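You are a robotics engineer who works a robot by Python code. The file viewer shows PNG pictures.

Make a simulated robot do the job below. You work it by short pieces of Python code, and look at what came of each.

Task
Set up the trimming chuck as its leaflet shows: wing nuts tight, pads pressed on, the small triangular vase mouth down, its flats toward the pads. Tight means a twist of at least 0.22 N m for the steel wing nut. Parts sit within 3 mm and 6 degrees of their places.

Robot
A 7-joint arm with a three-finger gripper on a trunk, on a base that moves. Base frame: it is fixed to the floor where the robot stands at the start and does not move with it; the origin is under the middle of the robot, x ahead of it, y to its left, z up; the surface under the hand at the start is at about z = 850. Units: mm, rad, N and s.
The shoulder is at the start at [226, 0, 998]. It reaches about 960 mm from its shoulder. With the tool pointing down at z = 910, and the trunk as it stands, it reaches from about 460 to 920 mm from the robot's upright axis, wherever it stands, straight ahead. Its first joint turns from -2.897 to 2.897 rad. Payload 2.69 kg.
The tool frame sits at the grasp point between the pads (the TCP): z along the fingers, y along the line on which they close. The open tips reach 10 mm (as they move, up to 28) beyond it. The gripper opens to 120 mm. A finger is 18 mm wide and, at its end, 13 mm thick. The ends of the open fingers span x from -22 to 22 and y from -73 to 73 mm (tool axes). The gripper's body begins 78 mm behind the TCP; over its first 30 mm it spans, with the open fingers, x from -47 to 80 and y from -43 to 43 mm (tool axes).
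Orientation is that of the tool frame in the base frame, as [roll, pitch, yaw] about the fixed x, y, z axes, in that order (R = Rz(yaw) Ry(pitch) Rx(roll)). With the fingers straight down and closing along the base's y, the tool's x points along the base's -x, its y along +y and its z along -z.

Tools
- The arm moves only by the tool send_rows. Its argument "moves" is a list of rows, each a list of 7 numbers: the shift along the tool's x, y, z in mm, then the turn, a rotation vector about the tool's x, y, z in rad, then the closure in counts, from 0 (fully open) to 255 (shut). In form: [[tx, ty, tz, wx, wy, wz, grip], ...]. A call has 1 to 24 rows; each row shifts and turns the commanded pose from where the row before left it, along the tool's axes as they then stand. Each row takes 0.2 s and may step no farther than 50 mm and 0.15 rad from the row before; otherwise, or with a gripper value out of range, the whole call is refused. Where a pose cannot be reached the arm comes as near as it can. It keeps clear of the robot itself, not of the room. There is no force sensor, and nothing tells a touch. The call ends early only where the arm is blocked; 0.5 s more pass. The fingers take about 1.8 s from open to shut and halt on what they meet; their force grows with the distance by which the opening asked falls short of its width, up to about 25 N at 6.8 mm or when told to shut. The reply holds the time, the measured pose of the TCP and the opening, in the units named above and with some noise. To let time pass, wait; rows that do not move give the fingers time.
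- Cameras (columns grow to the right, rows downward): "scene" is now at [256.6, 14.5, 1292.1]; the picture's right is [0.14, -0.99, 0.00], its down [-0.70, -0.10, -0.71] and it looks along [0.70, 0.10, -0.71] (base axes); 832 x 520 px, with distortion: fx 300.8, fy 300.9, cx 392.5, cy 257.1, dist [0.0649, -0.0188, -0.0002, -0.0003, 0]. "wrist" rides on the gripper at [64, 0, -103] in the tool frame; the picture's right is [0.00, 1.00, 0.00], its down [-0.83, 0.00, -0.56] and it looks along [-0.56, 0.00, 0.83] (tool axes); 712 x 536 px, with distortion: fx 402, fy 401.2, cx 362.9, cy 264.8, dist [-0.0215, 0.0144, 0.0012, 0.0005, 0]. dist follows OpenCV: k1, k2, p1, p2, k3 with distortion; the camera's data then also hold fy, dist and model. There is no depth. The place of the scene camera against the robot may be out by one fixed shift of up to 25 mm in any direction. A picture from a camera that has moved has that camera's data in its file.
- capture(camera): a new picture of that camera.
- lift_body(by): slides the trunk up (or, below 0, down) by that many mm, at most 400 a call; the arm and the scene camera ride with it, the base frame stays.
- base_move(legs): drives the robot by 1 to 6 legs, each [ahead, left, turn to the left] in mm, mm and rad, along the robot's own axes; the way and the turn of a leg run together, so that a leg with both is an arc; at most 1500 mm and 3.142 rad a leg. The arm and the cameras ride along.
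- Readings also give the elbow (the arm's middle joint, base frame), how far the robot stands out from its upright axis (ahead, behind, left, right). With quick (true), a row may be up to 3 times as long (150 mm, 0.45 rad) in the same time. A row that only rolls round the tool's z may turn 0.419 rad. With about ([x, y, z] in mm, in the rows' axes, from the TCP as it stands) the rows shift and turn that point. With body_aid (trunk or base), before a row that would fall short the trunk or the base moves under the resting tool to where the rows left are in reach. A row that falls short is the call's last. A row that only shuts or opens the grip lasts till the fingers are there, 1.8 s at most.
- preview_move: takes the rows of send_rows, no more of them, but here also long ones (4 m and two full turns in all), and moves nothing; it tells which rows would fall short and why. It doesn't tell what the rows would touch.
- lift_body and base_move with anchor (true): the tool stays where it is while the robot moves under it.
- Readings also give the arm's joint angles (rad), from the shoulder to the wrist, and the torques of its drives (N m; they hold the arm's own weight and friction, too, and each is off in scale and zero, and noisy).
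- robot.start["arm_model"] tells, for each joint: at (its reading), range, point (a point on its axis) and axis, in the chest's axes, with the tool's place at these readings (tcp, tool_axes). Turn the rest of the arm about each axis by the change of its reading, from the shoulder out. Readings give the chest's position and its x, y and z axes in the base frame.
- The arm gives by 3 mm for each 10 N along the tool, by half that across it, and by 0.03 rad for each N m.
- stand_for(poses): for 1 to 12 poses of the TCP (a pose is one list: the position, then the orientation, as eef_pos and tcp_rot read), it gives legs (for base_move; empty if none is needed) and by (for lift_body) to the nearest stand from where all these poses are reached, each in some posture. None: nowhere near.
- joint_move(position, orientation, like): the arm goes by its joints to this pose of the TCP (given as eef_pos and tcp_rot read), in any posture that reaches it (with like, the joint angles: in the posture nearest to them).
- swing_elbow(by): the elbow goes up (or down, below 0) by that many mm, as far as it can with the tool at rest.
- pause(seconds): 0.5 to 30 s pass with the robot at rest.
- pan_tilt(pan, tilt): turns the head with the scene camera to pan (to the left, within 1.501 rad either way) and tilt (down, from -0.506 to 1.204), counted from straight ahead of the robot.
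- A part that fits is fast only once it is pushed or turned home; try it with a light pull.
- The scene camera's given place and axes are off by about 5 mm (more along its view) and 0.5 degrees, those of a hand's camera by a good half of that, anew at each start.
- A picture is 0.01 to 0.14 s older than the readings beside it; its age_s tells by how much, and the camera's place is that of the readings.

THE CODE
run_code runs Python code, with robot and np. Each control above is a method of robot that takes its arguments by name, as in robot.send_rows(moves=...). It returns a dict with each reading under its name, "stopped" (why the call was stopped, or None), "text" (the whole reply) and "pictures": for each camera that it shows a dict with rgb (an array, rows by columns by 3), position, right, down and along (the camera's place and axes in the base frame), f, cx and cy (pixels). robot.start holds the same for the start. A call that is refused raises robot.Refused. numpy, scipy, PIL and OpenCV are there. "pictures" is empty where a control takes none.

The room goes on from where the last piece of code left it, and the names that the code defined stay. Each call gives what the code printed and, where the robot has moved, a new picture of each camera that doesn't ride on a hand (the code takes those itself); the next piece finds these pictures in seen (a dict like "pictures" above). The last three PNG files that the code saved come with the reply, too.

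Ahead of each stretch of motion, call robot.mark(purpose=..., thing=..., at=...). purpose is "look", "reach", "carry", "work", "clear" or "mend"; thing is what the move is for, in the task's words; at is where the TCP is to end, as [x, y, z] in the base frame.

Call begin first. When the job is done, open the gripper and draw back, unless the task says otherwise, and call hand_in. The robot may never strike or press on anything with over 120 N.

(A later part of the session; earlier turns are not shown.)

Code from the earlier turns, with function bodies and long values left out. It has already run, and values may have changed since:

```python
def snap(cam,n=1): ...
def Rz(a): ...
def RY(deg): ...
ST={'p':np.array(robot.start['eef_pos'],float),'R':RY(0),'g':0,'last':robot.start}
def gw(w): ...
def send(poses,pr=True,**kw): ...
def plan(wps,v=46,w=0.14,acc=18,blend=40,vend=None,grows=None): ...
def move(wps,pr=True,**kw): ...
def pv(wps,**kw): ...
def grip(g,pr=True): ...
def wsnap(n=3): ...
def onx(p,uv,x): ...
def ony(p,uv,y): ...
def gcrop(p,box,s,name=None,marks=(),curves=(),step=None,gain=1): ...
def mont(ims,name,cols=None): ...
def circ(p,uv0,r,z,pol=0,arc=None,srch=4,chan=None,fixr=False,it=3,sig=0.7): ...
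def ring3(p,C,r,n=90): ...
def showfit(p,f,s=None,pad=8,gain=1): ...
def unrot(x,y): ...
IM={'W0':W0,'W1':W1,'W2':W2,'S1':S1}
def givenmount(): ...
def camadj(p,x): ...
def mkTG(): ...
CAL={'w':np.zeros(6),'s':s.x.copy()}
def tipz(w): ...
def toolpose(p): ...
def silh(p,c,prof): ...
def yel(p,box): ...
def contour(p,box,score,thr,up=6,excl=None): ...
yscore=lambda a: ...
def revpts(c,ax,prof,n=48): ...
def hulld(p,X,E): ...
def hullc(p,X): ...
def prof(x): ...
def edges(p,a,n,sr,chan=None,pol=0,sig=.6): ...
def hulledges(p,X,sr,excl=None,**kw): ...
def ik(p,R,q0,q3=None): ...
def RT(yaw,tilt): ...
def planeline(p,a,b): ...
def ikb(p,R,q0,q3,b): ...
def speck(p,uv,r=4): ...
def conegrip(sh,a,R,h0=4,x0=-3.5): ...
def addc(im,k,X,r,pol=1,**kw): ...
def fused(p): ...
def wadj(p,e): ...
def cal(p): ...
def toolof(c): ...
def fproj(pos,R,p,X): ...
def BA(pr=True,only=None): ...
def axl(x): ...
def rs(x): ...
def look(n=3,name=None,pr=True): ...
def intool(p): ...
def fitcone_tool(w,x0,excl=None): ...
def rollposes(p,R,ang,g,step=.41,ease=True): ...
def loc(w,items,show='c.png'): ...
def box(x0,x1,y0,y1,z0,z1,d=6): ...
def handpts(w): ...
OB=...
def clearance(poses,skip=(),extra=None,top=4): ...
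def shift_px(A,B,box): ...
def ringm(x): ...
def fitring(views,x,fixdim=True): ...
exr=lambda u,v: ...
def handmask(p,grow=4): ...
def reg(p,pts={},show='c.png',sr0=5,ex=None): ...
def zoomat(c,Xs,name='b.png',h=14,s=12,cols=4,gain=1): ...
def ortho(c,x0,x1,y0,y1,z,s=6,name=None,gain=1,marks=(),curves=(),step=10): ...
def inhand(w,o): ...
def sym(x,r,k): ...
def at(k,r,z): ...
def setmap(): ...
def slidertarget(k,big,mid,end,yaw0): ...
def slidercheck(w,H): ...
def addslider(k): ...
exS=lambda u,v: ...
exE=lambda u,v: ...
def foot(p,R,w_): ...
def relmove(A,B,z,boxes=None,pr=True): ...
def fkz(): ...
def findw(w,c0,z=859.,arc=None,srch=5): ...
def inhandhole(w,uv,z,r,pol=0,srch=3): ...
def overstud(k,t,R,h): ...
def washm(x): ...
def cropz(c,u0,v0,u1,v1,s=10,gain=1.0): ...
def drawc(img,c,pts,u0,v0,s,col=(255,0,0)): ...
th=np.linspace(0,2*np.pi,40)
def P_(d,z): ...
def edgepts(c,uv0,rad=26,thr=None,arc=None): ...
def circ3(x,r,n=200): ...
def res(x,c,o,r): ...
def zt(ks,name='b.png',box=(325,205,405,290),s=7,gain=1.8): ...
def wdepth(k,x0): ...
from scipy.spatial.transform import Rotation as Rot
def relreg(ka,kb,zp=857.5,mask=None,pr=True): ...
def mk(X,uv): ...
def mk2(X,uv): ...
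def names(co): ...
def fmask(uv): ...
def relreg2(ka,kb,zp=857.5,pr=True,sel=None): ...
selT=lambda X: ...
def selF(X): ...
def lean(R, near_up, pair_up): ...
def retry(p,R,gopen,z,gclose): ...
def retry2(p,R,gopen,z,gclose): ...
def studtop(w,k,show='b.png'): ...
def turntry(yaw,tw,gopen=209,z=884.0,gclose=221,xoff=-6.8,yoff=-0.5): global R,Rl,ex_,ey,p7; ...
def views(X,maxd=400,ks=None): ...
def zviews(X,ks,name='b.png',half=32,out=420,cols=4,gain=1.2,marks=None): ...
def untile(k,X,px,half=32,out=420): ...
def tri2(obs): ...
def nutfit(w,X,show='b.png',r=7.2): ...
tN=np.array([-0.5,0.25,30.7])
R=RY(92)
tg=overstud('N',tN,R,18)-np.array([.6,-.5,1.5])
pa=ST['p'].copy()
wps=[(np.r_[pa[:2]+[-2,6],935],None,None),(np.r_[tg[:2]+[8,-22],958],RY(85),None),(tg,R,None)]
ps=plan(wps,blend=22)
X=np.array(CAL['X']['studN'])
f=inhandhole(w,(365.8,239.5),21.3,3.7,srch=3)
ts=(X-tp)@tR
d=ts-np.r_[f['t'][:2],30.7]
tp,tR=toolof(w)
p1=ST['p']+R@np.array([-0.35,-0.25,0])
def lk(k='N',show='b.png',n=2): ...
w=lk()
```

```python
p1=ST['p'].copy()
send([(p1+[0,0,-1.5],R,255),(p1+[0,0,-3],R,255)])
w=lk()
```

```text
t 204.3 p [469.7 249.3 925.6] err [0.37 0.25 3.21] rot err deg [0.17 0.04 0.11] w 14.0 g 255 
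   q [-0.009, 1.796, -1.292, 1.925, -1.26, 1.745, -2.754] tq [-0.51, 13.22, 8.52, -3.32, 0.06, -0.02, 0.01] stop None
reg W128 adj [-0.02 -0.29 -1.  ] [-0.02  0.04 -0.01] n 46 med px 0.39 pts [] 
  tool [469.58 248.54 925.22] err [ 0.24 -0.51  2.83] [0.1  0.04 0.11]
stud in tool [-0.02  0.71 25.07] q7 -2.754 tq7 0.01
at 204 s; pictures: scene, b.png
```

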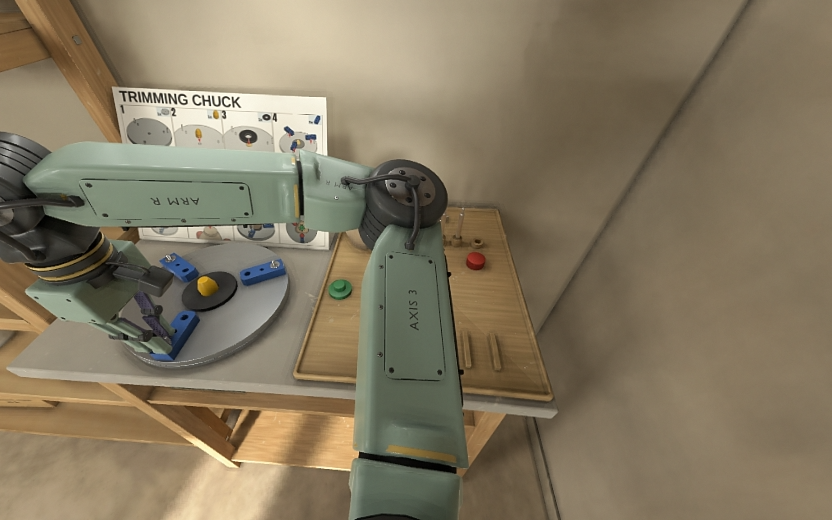

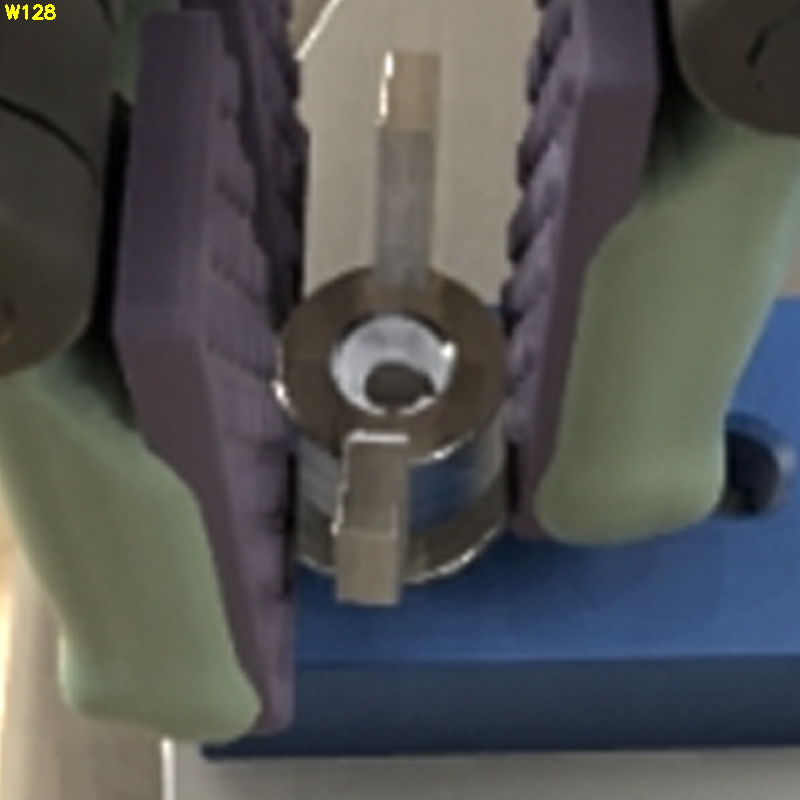

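```python
def turn(ang,dz,axis=(-0.4,0.45),g=None,step=0.40,ease=True):
    """clockwise from above for ang>0, about the tool point axis; sinks dz"""
    p,R_=ST['p'].copy(),ST['R'].copy(); g=ST['g'] if g is None else g
    c=p+R_@np.r_[axis,0]; n=int(np.ceil(abs(ang)/step))
    st=np.ones(n)
    if ease and abs(ang)>1.0:
        n=int(np.ceil(abs(ang)/step+1)); st=np.r_[.5,np.ones(n-2),.5]
    s=np.cumsum(st)/st.sum(); out=[]
    for s_ in s:
        Rn=R_@Rot.from_rotvec([0,0,ang*s_]).as_matrix(); out.append((c-Rn@np.r_[axis,0]-[0,0,dz*s_],Rn,g))
    return out
robot.mark(purpose='work',thing='wing nut 1',at=[469.3,249,921])
ps=turn(np.pi,0.8)
try: send(ps)
except robot.Refused as e: print('refused',e)
else: w=lk()
```

```text
t 206.5 p [469.9 249.  925.3] err [ 1.49 -0.82  3.71] rot err deg [-0.01  0.21 -0.27] w 14.0 g 255 
   q [0.017, 1.911, -1.37, 1.923, -1.18, 1.63, 0.349] tq [0.48, 13.11, 7.5, -4.05, -0.28, -0.06, 0.06] stop None
reg W129 adj [-0.6   0.09 -0.49] [0.02 0.06 0.01] n 36 med px 0.39 pts [] 
  tool [468.75 248.76 924.7 ] err [ 0.35 -1.06  3.11] [ 0.01  0.26 -0.25]
stud in tool [-0.19  0.2  24.55] q7 0.349 tq7 0.06
at 207 s; pictures: scene, b.png
```

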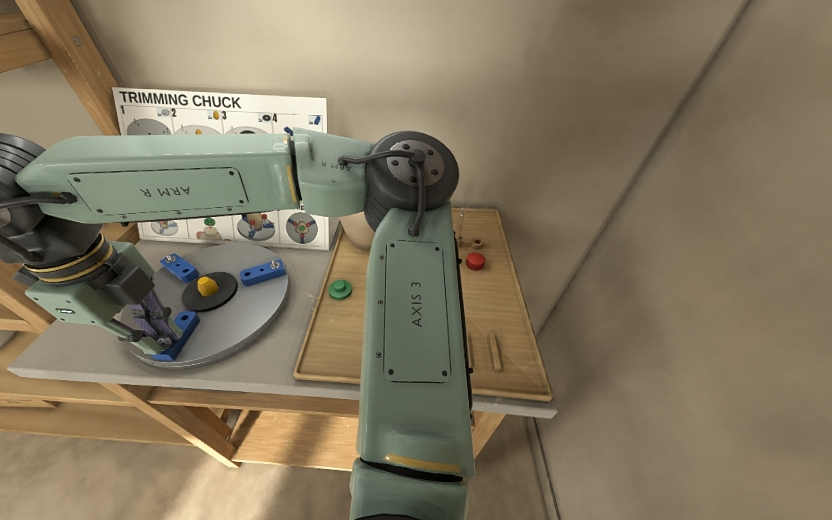

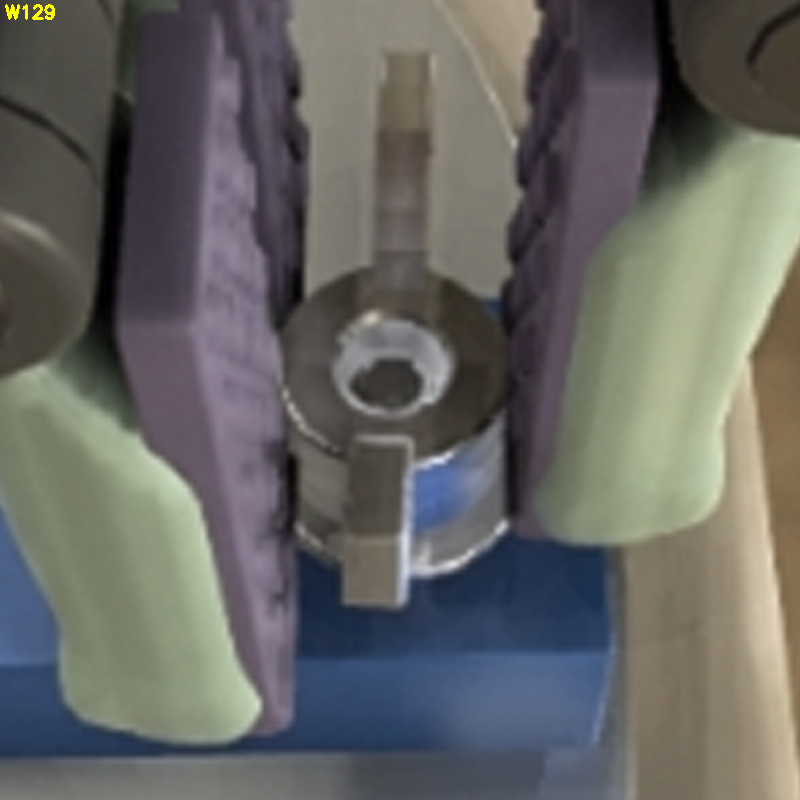

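```python
print(ST['last']["joints allow a turn about the tool's z of"])
ps=turn(2.62,-0.3); 
send(ps); w=lk(); print(ST['last']["joints allow a turn about the tool's z of"])
```

```text
[2.793, -3.316]
t 208.5 p [470.7 248.9 924.2] err [ 1.24 -0.43  2.31] rot err deg [ 0.37  0.05 -0.21] w 14.0 g 255 
   q [0.031, 1.957, -1.401, 1.927, -1.15, 1.58, 2.951] tq [0.08, 12.96, 8.03, -3.95, -0.02, 0.1, 0.08] stop None
reg W130 adj [-0.19  0.16  0.24] [0.01 0.01 0.01] n 49 med px 0.2 pts [] 
  tool [469.73 248.64 924.71] err [ 0.26 -0.69  2.82] [ 0.3   0.1  -0.25]
stud in tool [-0.28  0.81 24.56] q7 2.951 tq7 0.08
[0.175, -5.934]
at 208 s; pictures: scene, b.png
```

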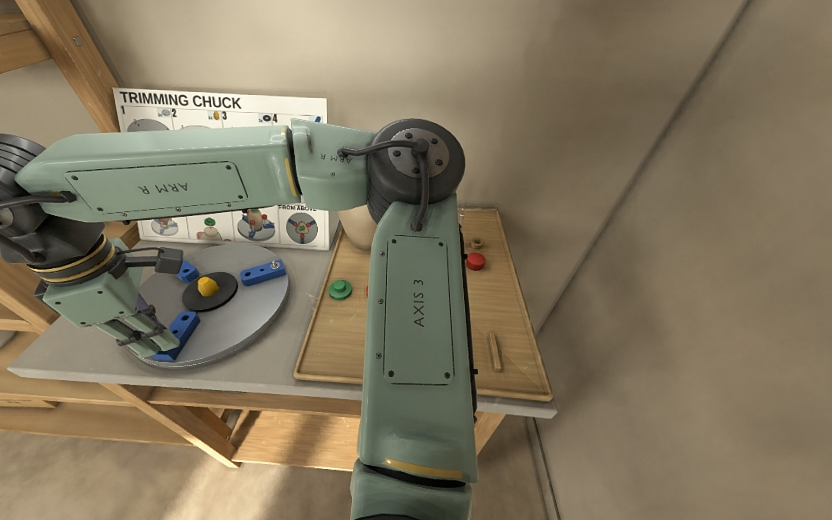

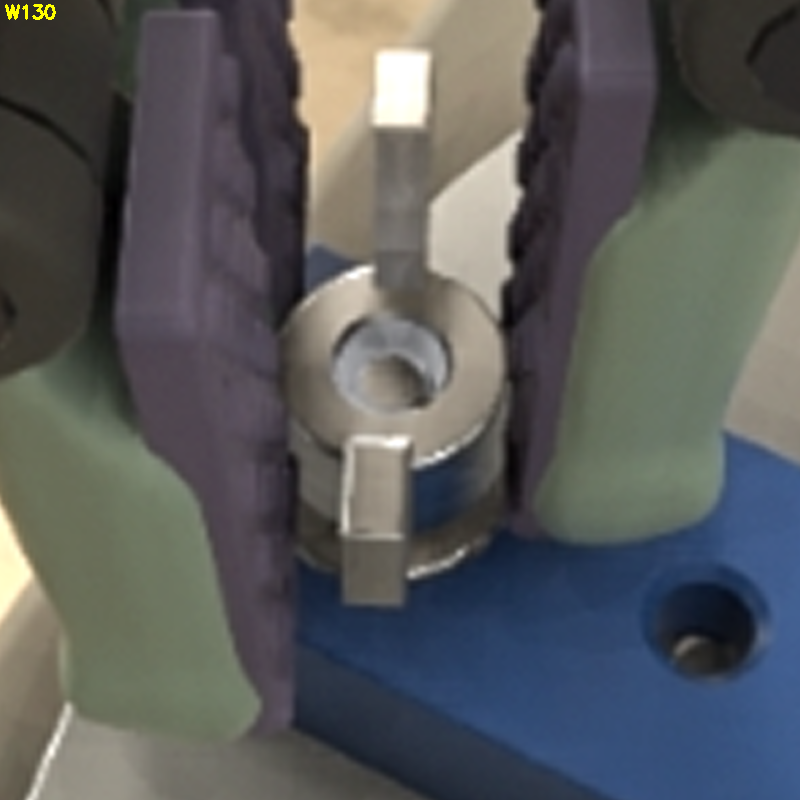

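```python
g48=gw(48)
def windback(ang,rise=0.0,axis=(-0.4,0.45)):
    p=ST['p']+[0,0,rise]
    send([(p,ST['R'],g48),(p,ST['R'],g48)] if rise else [(p,ST['R'],g48)],pr=False)
    send(turn(-ang,0,axis,g48,step=0.418),pr=False)
robot.mark(purpose='work',thing='wing nut 1',at=[469.3,249,922])
windback(5.92,0.8)
w=lk(show='a.png')
grip(255)
w=lk(show='b.png'); print(ST['last']["joints allow a turn about the tool's z of"])
```

```text
reg W131 adj [-0.19 -0.14  0.04] [ 0.    0.01 -0.01] n 69 med px 0.26 pts [] 
  tool [470.03 248.23 924.09] err [ 0.64 -0.89  1.4 ] [0.04 0.18 0.26]
stud in tool [-0.54  1.02 23.94] q7 -2.904 tq7 0.13
t 214.4 p [470.8 248.5 923.9] err [ 1.41 -0.63  1.21] rot err deg [-0.02  0.09  0.26] w 14.0 g 255 
   q [-0.024, 1.749, -1.262, 1.922, -1.288, 1.791, -2.904] tq [0.04, 14.6, 9.91, -3.25, -0.36, 0.02, 0.07] stop None
reg W132 adj [-0.22 -0.07  0.1 ] [ 0.01  0.   -0.  ] n 46 med px 0.2 pts [] 
  tool [469.67 248.28 924.08] err [ 0.28 -0.84  1.39] [-0.02  0.14  0.28]
stud in tool [-0.45  0.69 23.93] q7 -2.904 tq7 0.07
[5.934, 0.0]
at 214 s; pictures: scene, a.png, b.png
```

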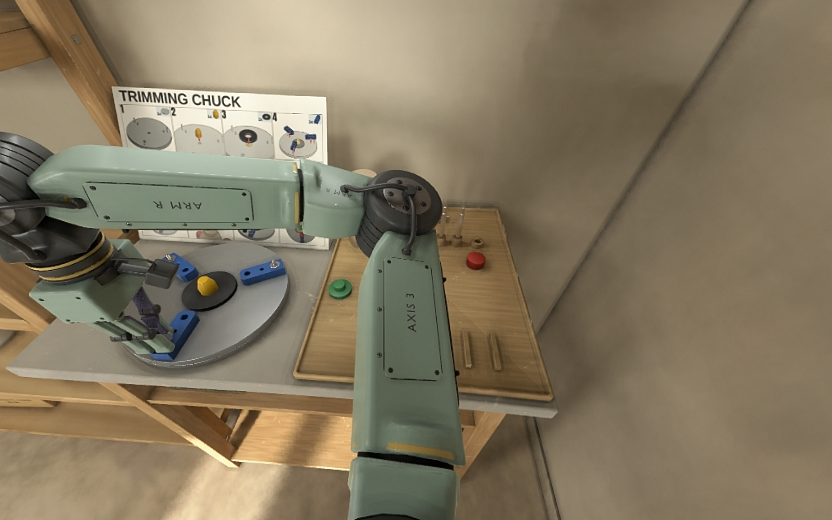

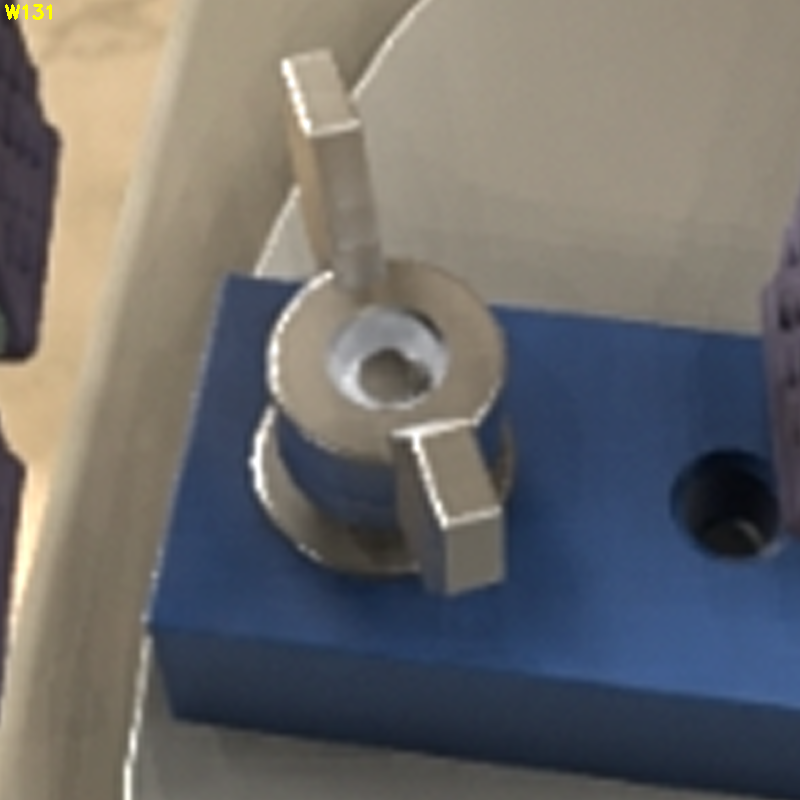

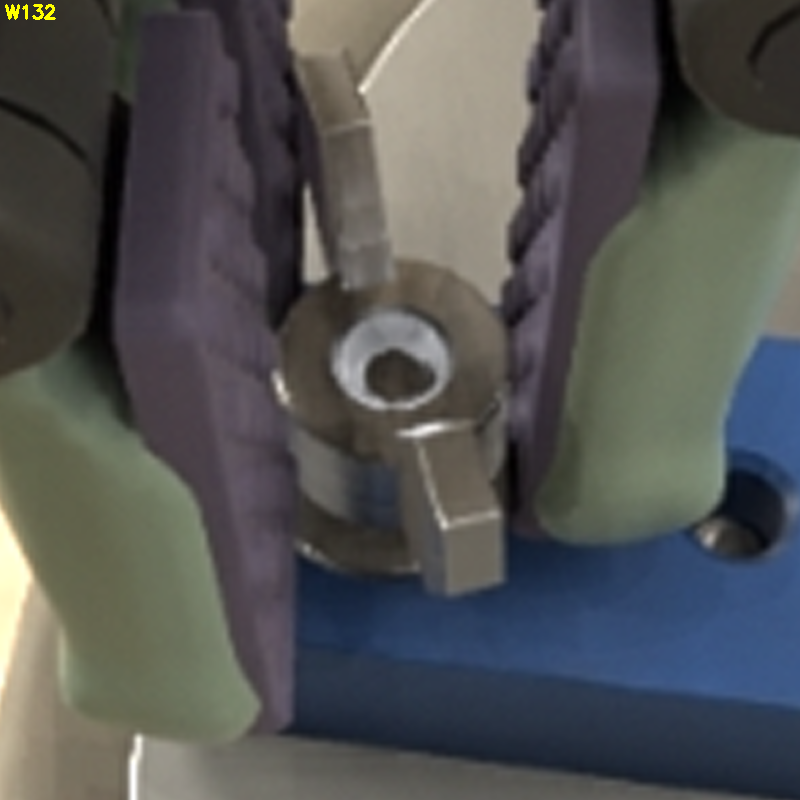

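```python
send(turn(5.96,0.9,step=0.418)); w=lk(show='a.png')
windback(6.0)
w=lk(show='b.png'); print(ST['last']["joints allow a turn about the tool's z of"])
```

```text
t 218.1 p [470.2 248.9 923.5] err [ 0.74 -0.41  1.71] rot err deg [ 0.23  0.17 -0.33] w 14.0 g 255 
   q [0.037, 1.984, -1.422, 1.929, -1.131, 1.552, 2.979] tq [2.36, 14.09, 8.65, -5.43, -0.87, 0.57, 0.09] stop None
reg W133 adj [0.07 0.09 0.13] [ 0.01 -0.01  0.  ] n 48 med px 0.15 pts [] 
  tool [469.7  248.72 923.16] err [ 0.24 -0.58  1.37] [ 0.23  0.18 -0.31]
stud in tool [-0.17  0.79 23.01] q7 2.979 tq7 0.09
reg W134 adj [ 0.23 -0.49 -0.39] [-0.02  0.01 -0.02] n 70 med px 0.21 pts [] 
  tool [470.75 247.87 923.08] err [ 1.35 -1.27  1.29] [-0.03  0.32  0.06]
stud in tool [-1.11  1.55 22.94] q7 -2.946 tq7 0.12
[6.109, 0.0]
at 223 s; pictures: scene, a.png, b.png
```

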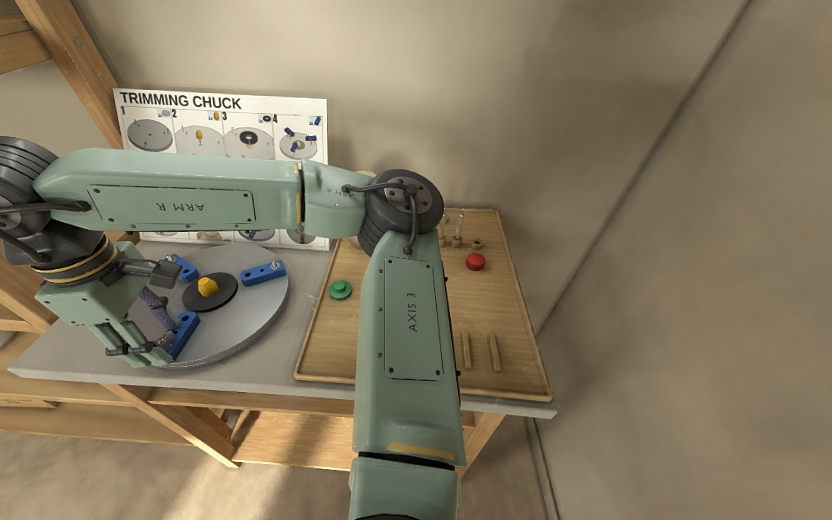

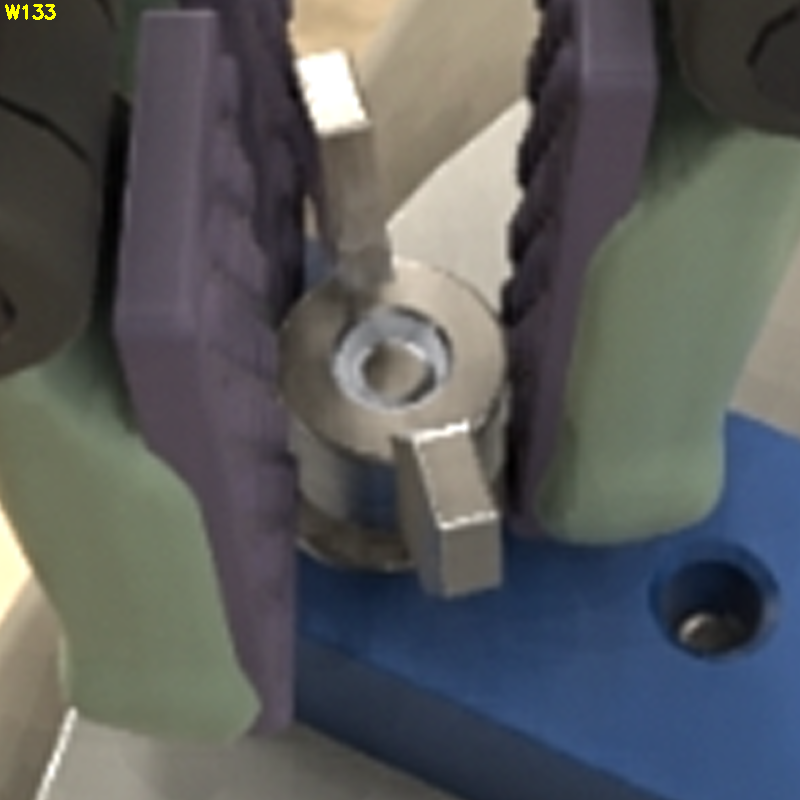

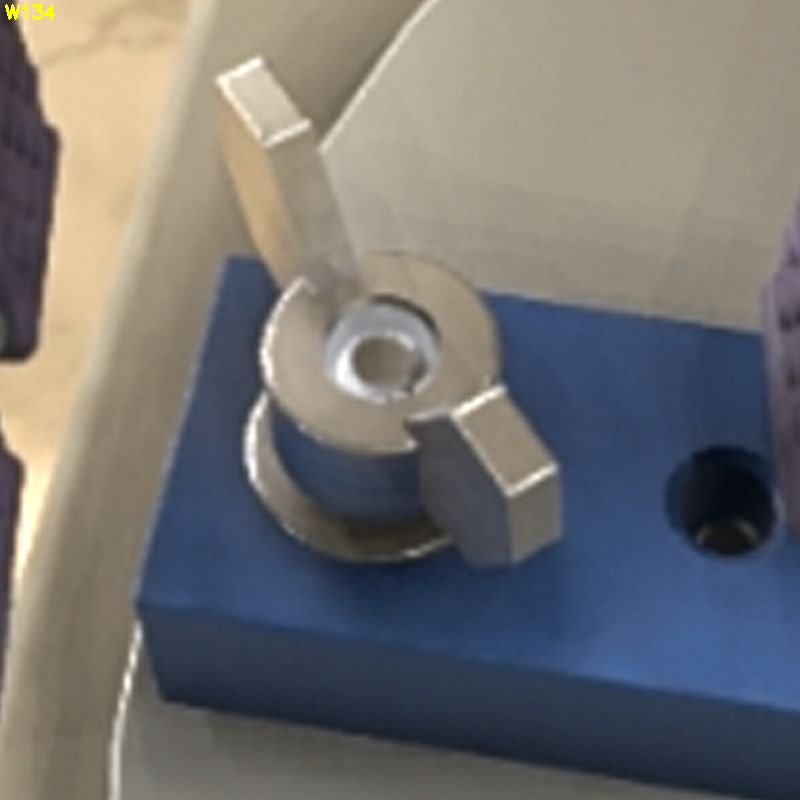

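```python
p1=ST['p']+R_@np.array([-0.3,0.6,0]) if False else ST['p']+ST['R']@np.array([-0.3,0.6,0])
send([(p1,ST['R'],255)],pr=False); 
if ST['last']['gripper_width']>15.5: grip(255)
w=lk(show='a.png')
if ST['last']['gripper_width']<15.5:
    send(turn(6.0,0.95,step=0.418)); w=lk(show='b.png')
```

```text
reg W135 adj [ 0.25 -0.6  -0.4 ] [-0.02  0.   -0.02] n 47 med px 0.12 pts [] 
  tool [469.66 248.25 922.33] err [ 0.92 -1.05  0.54] [0.   0.21 0.05]
stud in tool [-0.49  0.64 22.18] q7 -2.943 tq7 0.07
t 227.4 p [471.1 248.3 922.2] err [ 2.3  -1.16  1.36] rot err deg [ 0.1  -0.18 -0.1 ] w 13.8 g 255 
   q [0.037, 2.002, -1.436, 1.932, -1.124, 1.534, 2.972] tq [0.35, 13.44, 9.2, -4.72, -0.16, -0.3, 0.08] stop None
reg W136 adj [-0.27  0.24  0.03] [0.   0.02 0.01] n 48 med px 0.19 pts [] 
  tool [469.69 248.5  921.79] err [ 0.88 -0.96  0.95] [ 0.11 -0.13 -0.08]
stud in tool [-0.47  0.75 21.64] q7 2.972 tq7 0.08
at 227 s; pictures: scene, a.png, b.png
```

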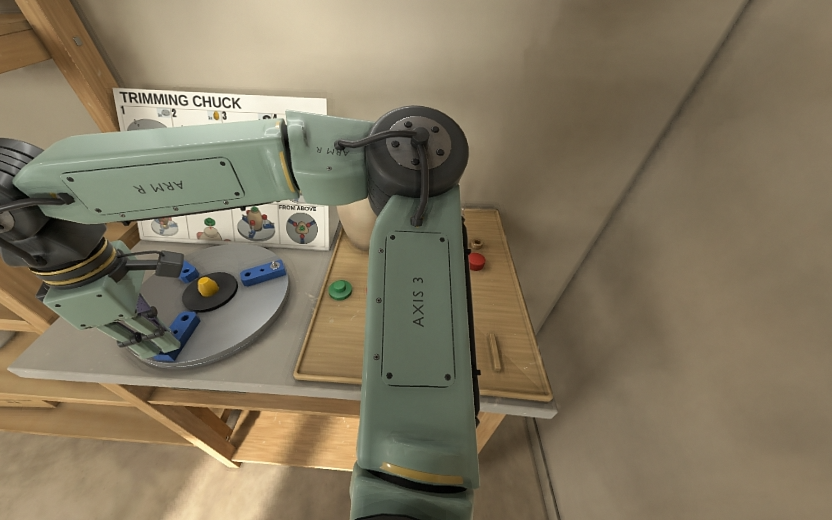

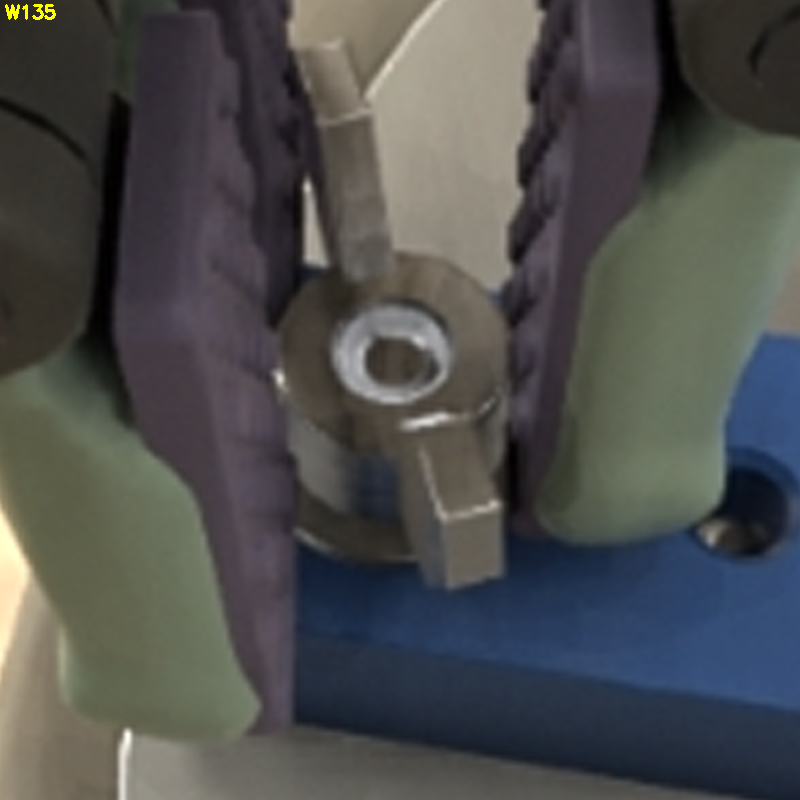

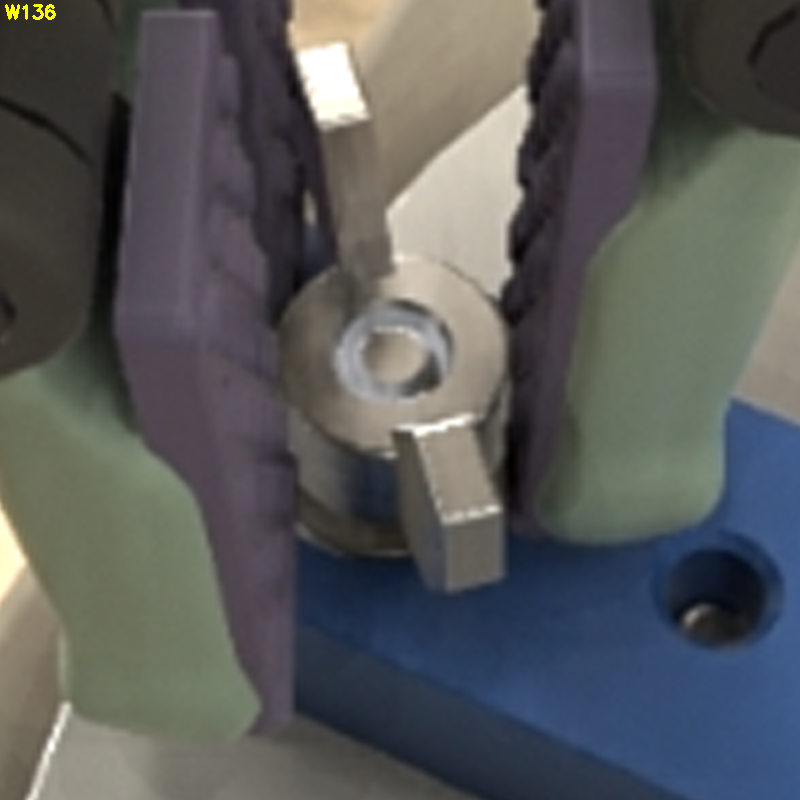

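```python
def regrip(k,ang=6.0,rise=0.0,show='a.png',axis=(-0.4,0.55)):
    windback(ang,rise,axis)
    w=lk(k,show=show); tp,tR=toolof(w); ts=(np.array(CAL['X']['stud'+k])-tp)@tR
    d=np.clip((ts[:2]-axis)*0.6,-1,1)
    if np.linalg.norm(d)>0.35:
        send([(ST['p']+ST['R']@np.r_[d,0],ST['R'],255)],pr=False)
        if ST['last']['gripper_width']>15.5: grip(255,pr=False)
    else: grip(255,pr=False)
    print('w',ST['last']['gripper_width'],'q7',ST['last']['joint angles'][6])
    return ST['last']['gripper_width']<15.5
if regrip('N',6.0,0.9):
    send(turn(5.9,0.95,(-0.4,0.55),step=0.418)); w=lk(show='b.png')
```

```text
reg W137 adj [ 0.51 -0.5  -0.02] [ 0.   -0.02 -0.02] n 71 med px 0.26 pts [] 
  tool [470.27 247.86 922.59] err [ 1.51 -1.42  0.85] [0.23 0.32 0.17]
stud in tool [-0.92  1.11 22.45] q7 -2.936 tq7 0.08
w 14.2 q7 -2.937
t 236.6 p [469.8 248.9 920.8] err [ 1.39 -0.85  0.01] rot err deg [0.16 0.07 0.02] w 14.2 g 255 
   q [0.031, 1.972, -1.419, 1.93, -1.143, 1.56, 2.883] tq [-0.33, 13.46, 8.95, -4.46, 0.33, -0.32, 0.1] stop None
reg W138 adj [-0.17 -0.1   0.04] [-0.01  0.01 -0.  ] n 48 med px 0.2 pts [] 
  tool [469.54 248.92 921.26] err [ 1.13 -0.84  0.47] [ 0.14  0.09 -0.03]
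stud in tool [-0.06  0.76 21.11] q7 2.883 tq7 0.1
at 237 s; pictures: scene, a.png, b.png
```

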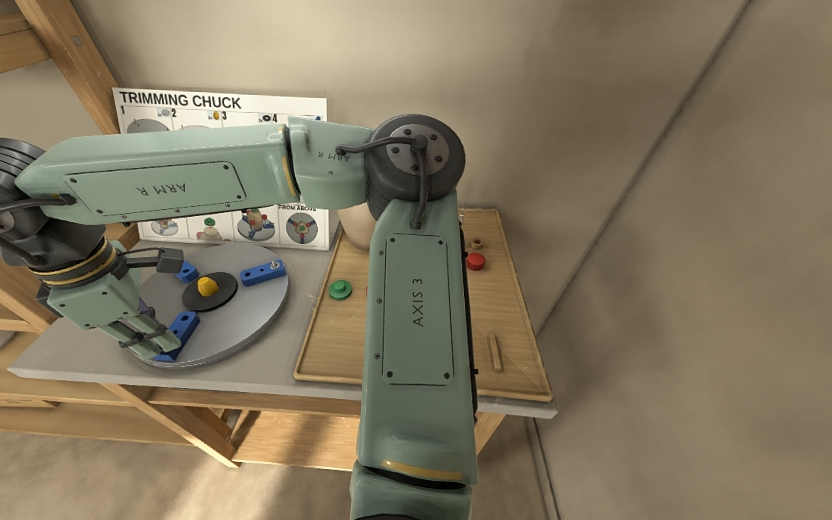

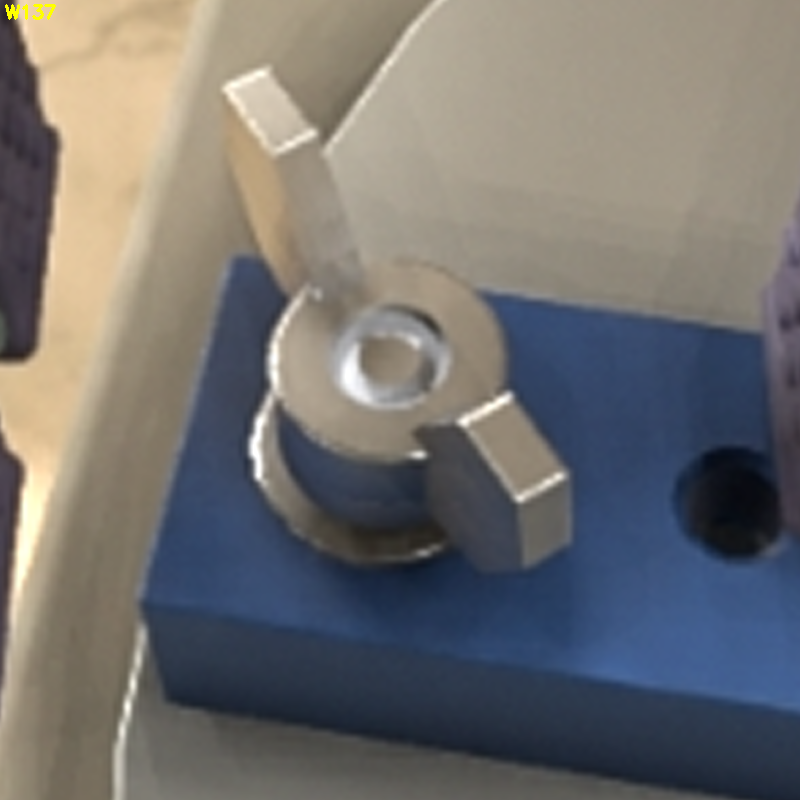

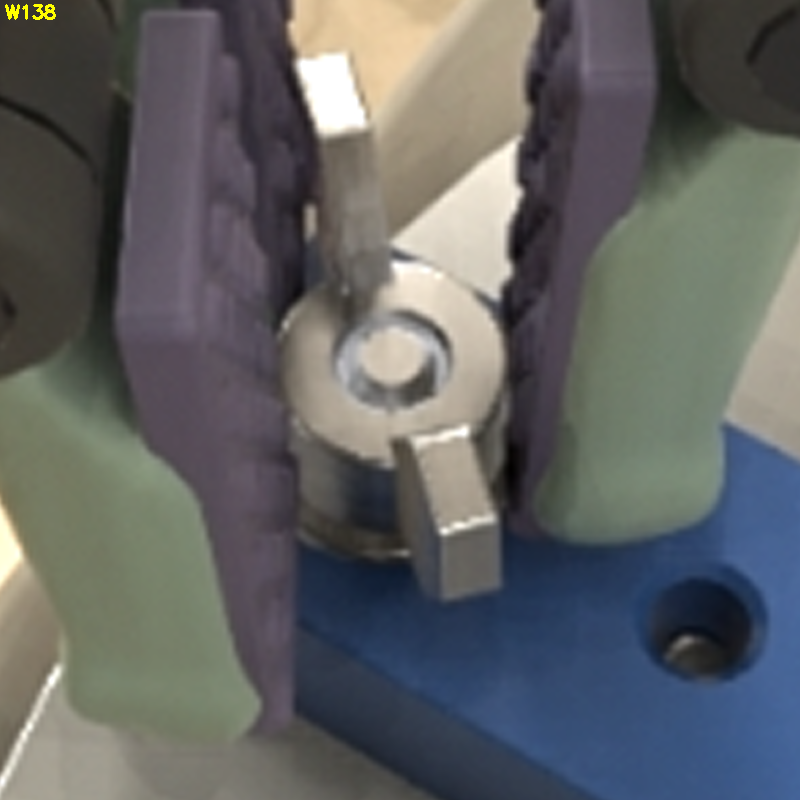

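```python
import inspect
robot.mark(purpose='work',thing='wing nut 1',at=[468.4,249.7,920.8])
ok=regrip('N',3.1416,rise=0.4)
print(ok,ST['p'],ST['last']['eef_pos'],ST['last']['joint torques'])
```

```text
reg W139 adj [-1.03 -1.09 -1.38] [ 0.02  0.08 -0.02] n 87 med px 0.39 pts [] 
  tool [468.38 248.75 921.01] err [ 1.33 -1.01 -0.18] [ 0.12  0.1  -0.17]
stud in tool [-0.47  0.29 20.86] q7 -0.182 tq7 0.03
w 14.7 q7 -0.185
True [467.05 249.77 921.19] [470.1, 250.7, 922.0] [-0.48, 13.8, 9.79, -2.97, 0.21, 0.05, 0.04]
at 241 s; pictures: scene, a.png
```

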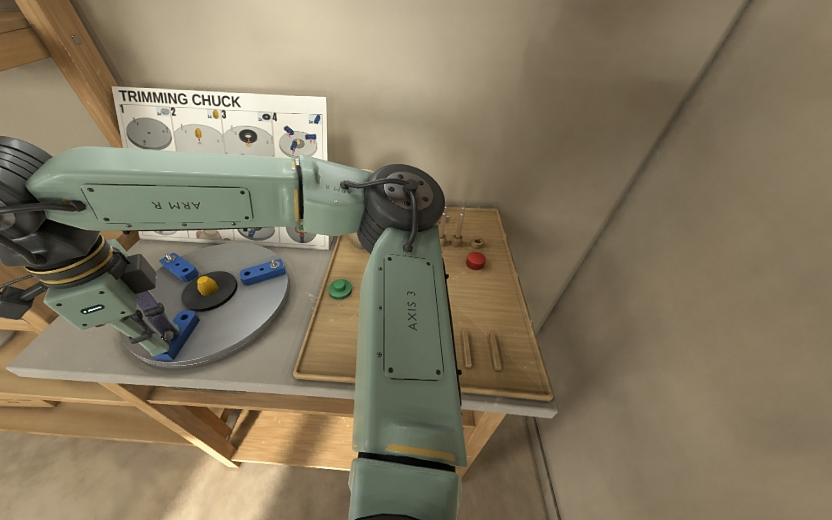

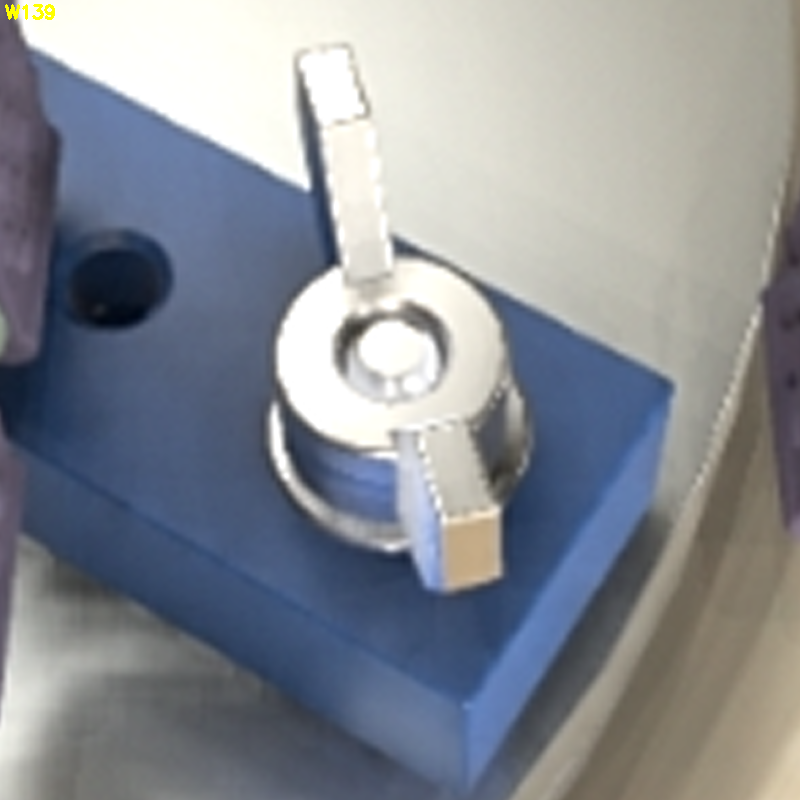

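```python
def tighten(steps,lim=0.33,axis=(-0.45,0.35)):
    for a in steps:
        if ST['last']['joint angles'][6]+a>2.89: a=2.88-ST['last']['joint angles'][6]
        if a<0.1: print('end of stroke'); return False
        send(turn(a,a/6.283,axis,step=0.418,ease=False),pr=False)
        L=ST['last']; print('turn %.2f q7 %.3f tq7 %.2f w %.1f z %.1f'%(a,L['joint angles'][6],L['joint torques'][6],L['gripper_width'],L['eef_pos'][2]),L['joint torques'])
        if abs(L['joint torques'][6])>lim: return True
    return False
r=tighten([0.8,0.8,0.4,0.4,0.4,0.3])
print(r); w=lk('N','a.png')
```

```text
turn 0.80 q7 0.586 tq7 0.17 w 14.7 z 922.3 [0.27, 13.98, 9.17, -3.41, 0.22, -0.18, 0.17]
turn 0.80 q7 1.351 tq7 0.56 w 15.3 z 921.2 [-0.48, 13.69, 9.25, -4.1, 0.28, -0.06, 0.56]
True
reg W140 adj [ 0.27  0.32 -0.28] [ 0.02 -0.    0.01] n 50 med px 0.18 pts [] 
  tool [470.27 249.22 921.56] err [ 2.49 -0.93  0.62] [0.23 0.45 0.49]
stud in tool [-1.44 -0.1  21.42] q7 1.351 tq7 0.56
at 243 s; pictures: scene, a.png
```

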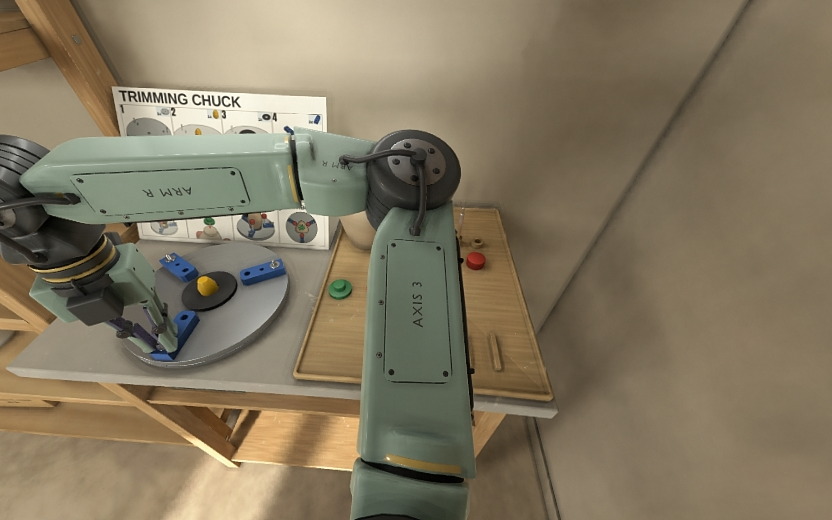

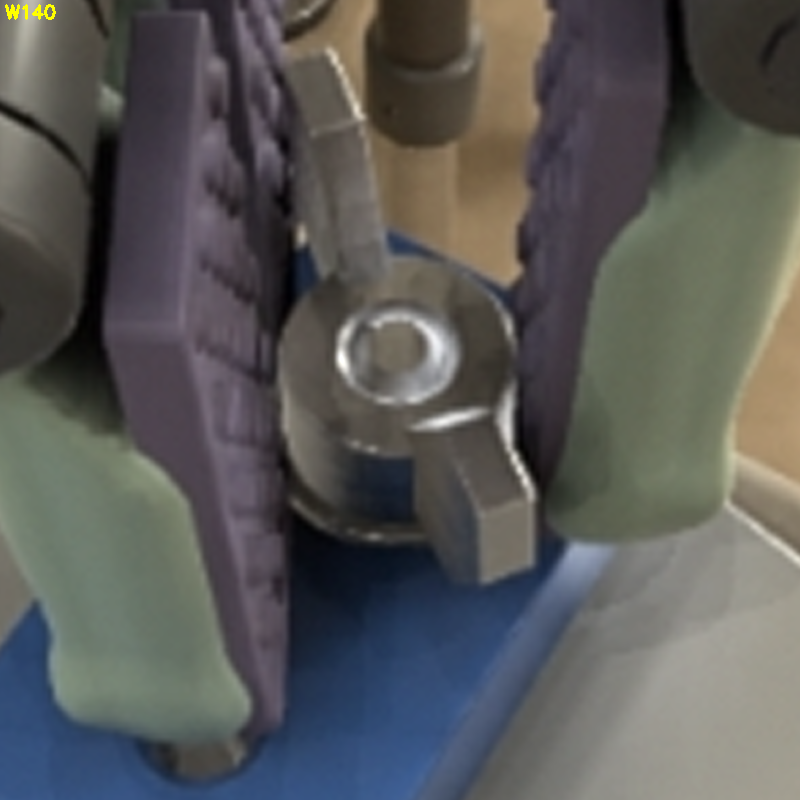

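```python
tq=[robot.capture(camera='scene').get('joint torques') for _ in range(4)]
print(tq)
vs=views([901,-11.5,868],520); print(vs)
print(np.round(ST['R'],2))
```

```text
[None, None, None, None]
[('W1', 443, [518, 327]), ('W6', 363, [664, 287]), ('W7', 340, [688, 327]), ('W8', 340, [688, 327]), ('W9', 362, [614, 208]), ('W10', 336, [43, 24]), ('W11', 336, [44, 25]), ('W33', 430, [498, 503]), ('W52', 418, [281, 499])]
[[ 0.83  0.55  0.  ]
 [ 0.55 -0.83  0.  ]
 [ 0.    0.   -1.  ]]
at 243 s; pictures: none, as the robot has not moved
```

```python
zviews([901,-11.5,868],['W1','W6','W7','W9','W10','W11','W33','W52'],'b.png',half=60,out=400)
s=snap('scene',3) if 'name' in inspect.signature(snap).parameters else None
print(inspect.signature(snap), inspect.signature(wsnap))
print([k for k in IM if not k.startswith('W')])
print(ST['last']['robot x, y, heading'],ST['last']['chest position'],ST['last']['trunk travel left (down, up)'],ST['last']['stands out'])
```

```text
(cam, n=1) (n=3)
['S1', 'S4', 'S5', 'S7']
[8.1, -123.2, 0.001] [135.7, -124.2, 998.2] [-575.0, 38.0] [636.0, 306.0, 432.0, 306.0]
at 243 s; pictures: b.png
```

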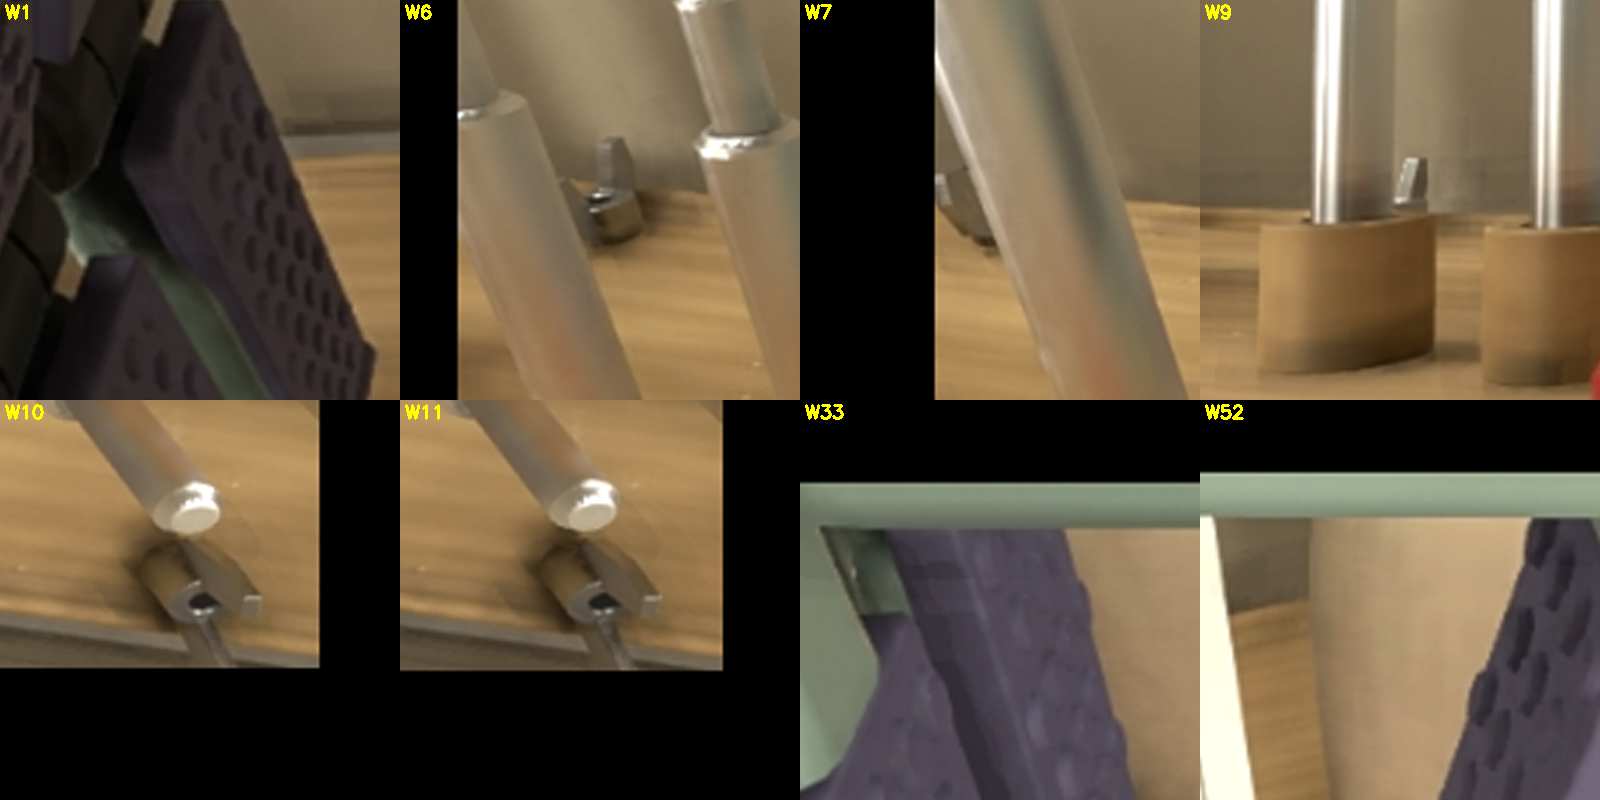

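```python
g30=gw(30); Rn2=RY(-91.5)
p0_=ST['p'].copy()
hov2=np.array([871.3,-156.5,912])-Rn2@np.array([-0.4,0.5,0])-[1,0,0]
wps=[(p0_+[0,0,55],ST['R'],g30),((650,10,1005),RY(-115),g30),((790,-150,1012),RY(-95),g30),(hov2+[0,0,95],Rn2,g30),(hov2,Rn2,g30)]
ps=plan(wps); clearance(ps,skip=('studN','slN4','slN3','slN2'),top=8); pv(wps)
print(ST['last']['elbow'])
```

```text
clear: [('nut2', 4.0), ('vase', 5.2), ('vasetop', 20.4), ('slN1', 23.1), ('slN0', 24.3), ('tray', 26.0), ('rod2', 27.5), ('rod1', 28.7)]
18 rows; every row is in reach
[570.3, -99.1, 1125.4]
at 243 s; pictures: scene
```

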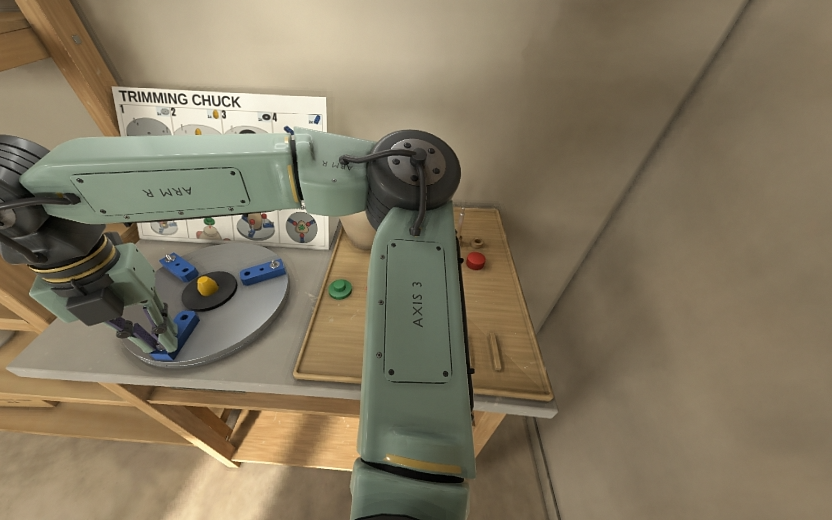

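```python
wps=[(p0_+[0,0,60],ST['R'],g30),((620,-20,1005),RY(-115),g30),((770,-165,1015),RY(-95),g30),(hov2+[0,0,100],Rn2,g30),(hov2+[0,0,8],Rn2,g30)]
ps=plan(wps); clearance(ps,skip=('studN','slN4','slN3','slN2'),top=8)
robot.mark(purpose='clear',thing='wing nut 1',at=list(np.round(p0_+[0,0,60],1)))
grip(g30); print('tq after opening',ST['last']['joint torques'])
w=lk('N','a.png')
```

```text
clear: [('nut2', 12.0), ('slN1', 22.7), ('slN0', 24.0), ('rod2', 31.0), ('rod3', 32.0), ('rod1', 33.0), ('tray', 34.0), ('vase', 35.2)]
t 243.7 p [469.9 248.9 922. ] err [ 2.12 -1.25  1.06] rot err deg [ 0.31  0.   -0.07] w 30.1 g 191 
   q [0.023, 1.922, -1.381, 1.932, -1.178, 1.611, 1.365] tq [-0.56, 14.21, 9.32, -4.68, -0.05, 0.07, 0.1] stop None
tq after opening [-0.56, 14.21, 9.32, -4.68, -0.05, 0.07, 0.1]
reg W141 adj [-0.19 -0.08 -0.01] [ 0.    0.01 -0.  ] n 48 med px 0.22 pts [] 
  tool [468.97 248.91 921.54] err [ 1.19 -1.24  0.6 ] [ 0.32 -0.02 -0.11]
stud in tool [-0.35  0.3  21.39] q7 1.365 tq7 0.1
at 244 s; pictures: scene, a.png
```

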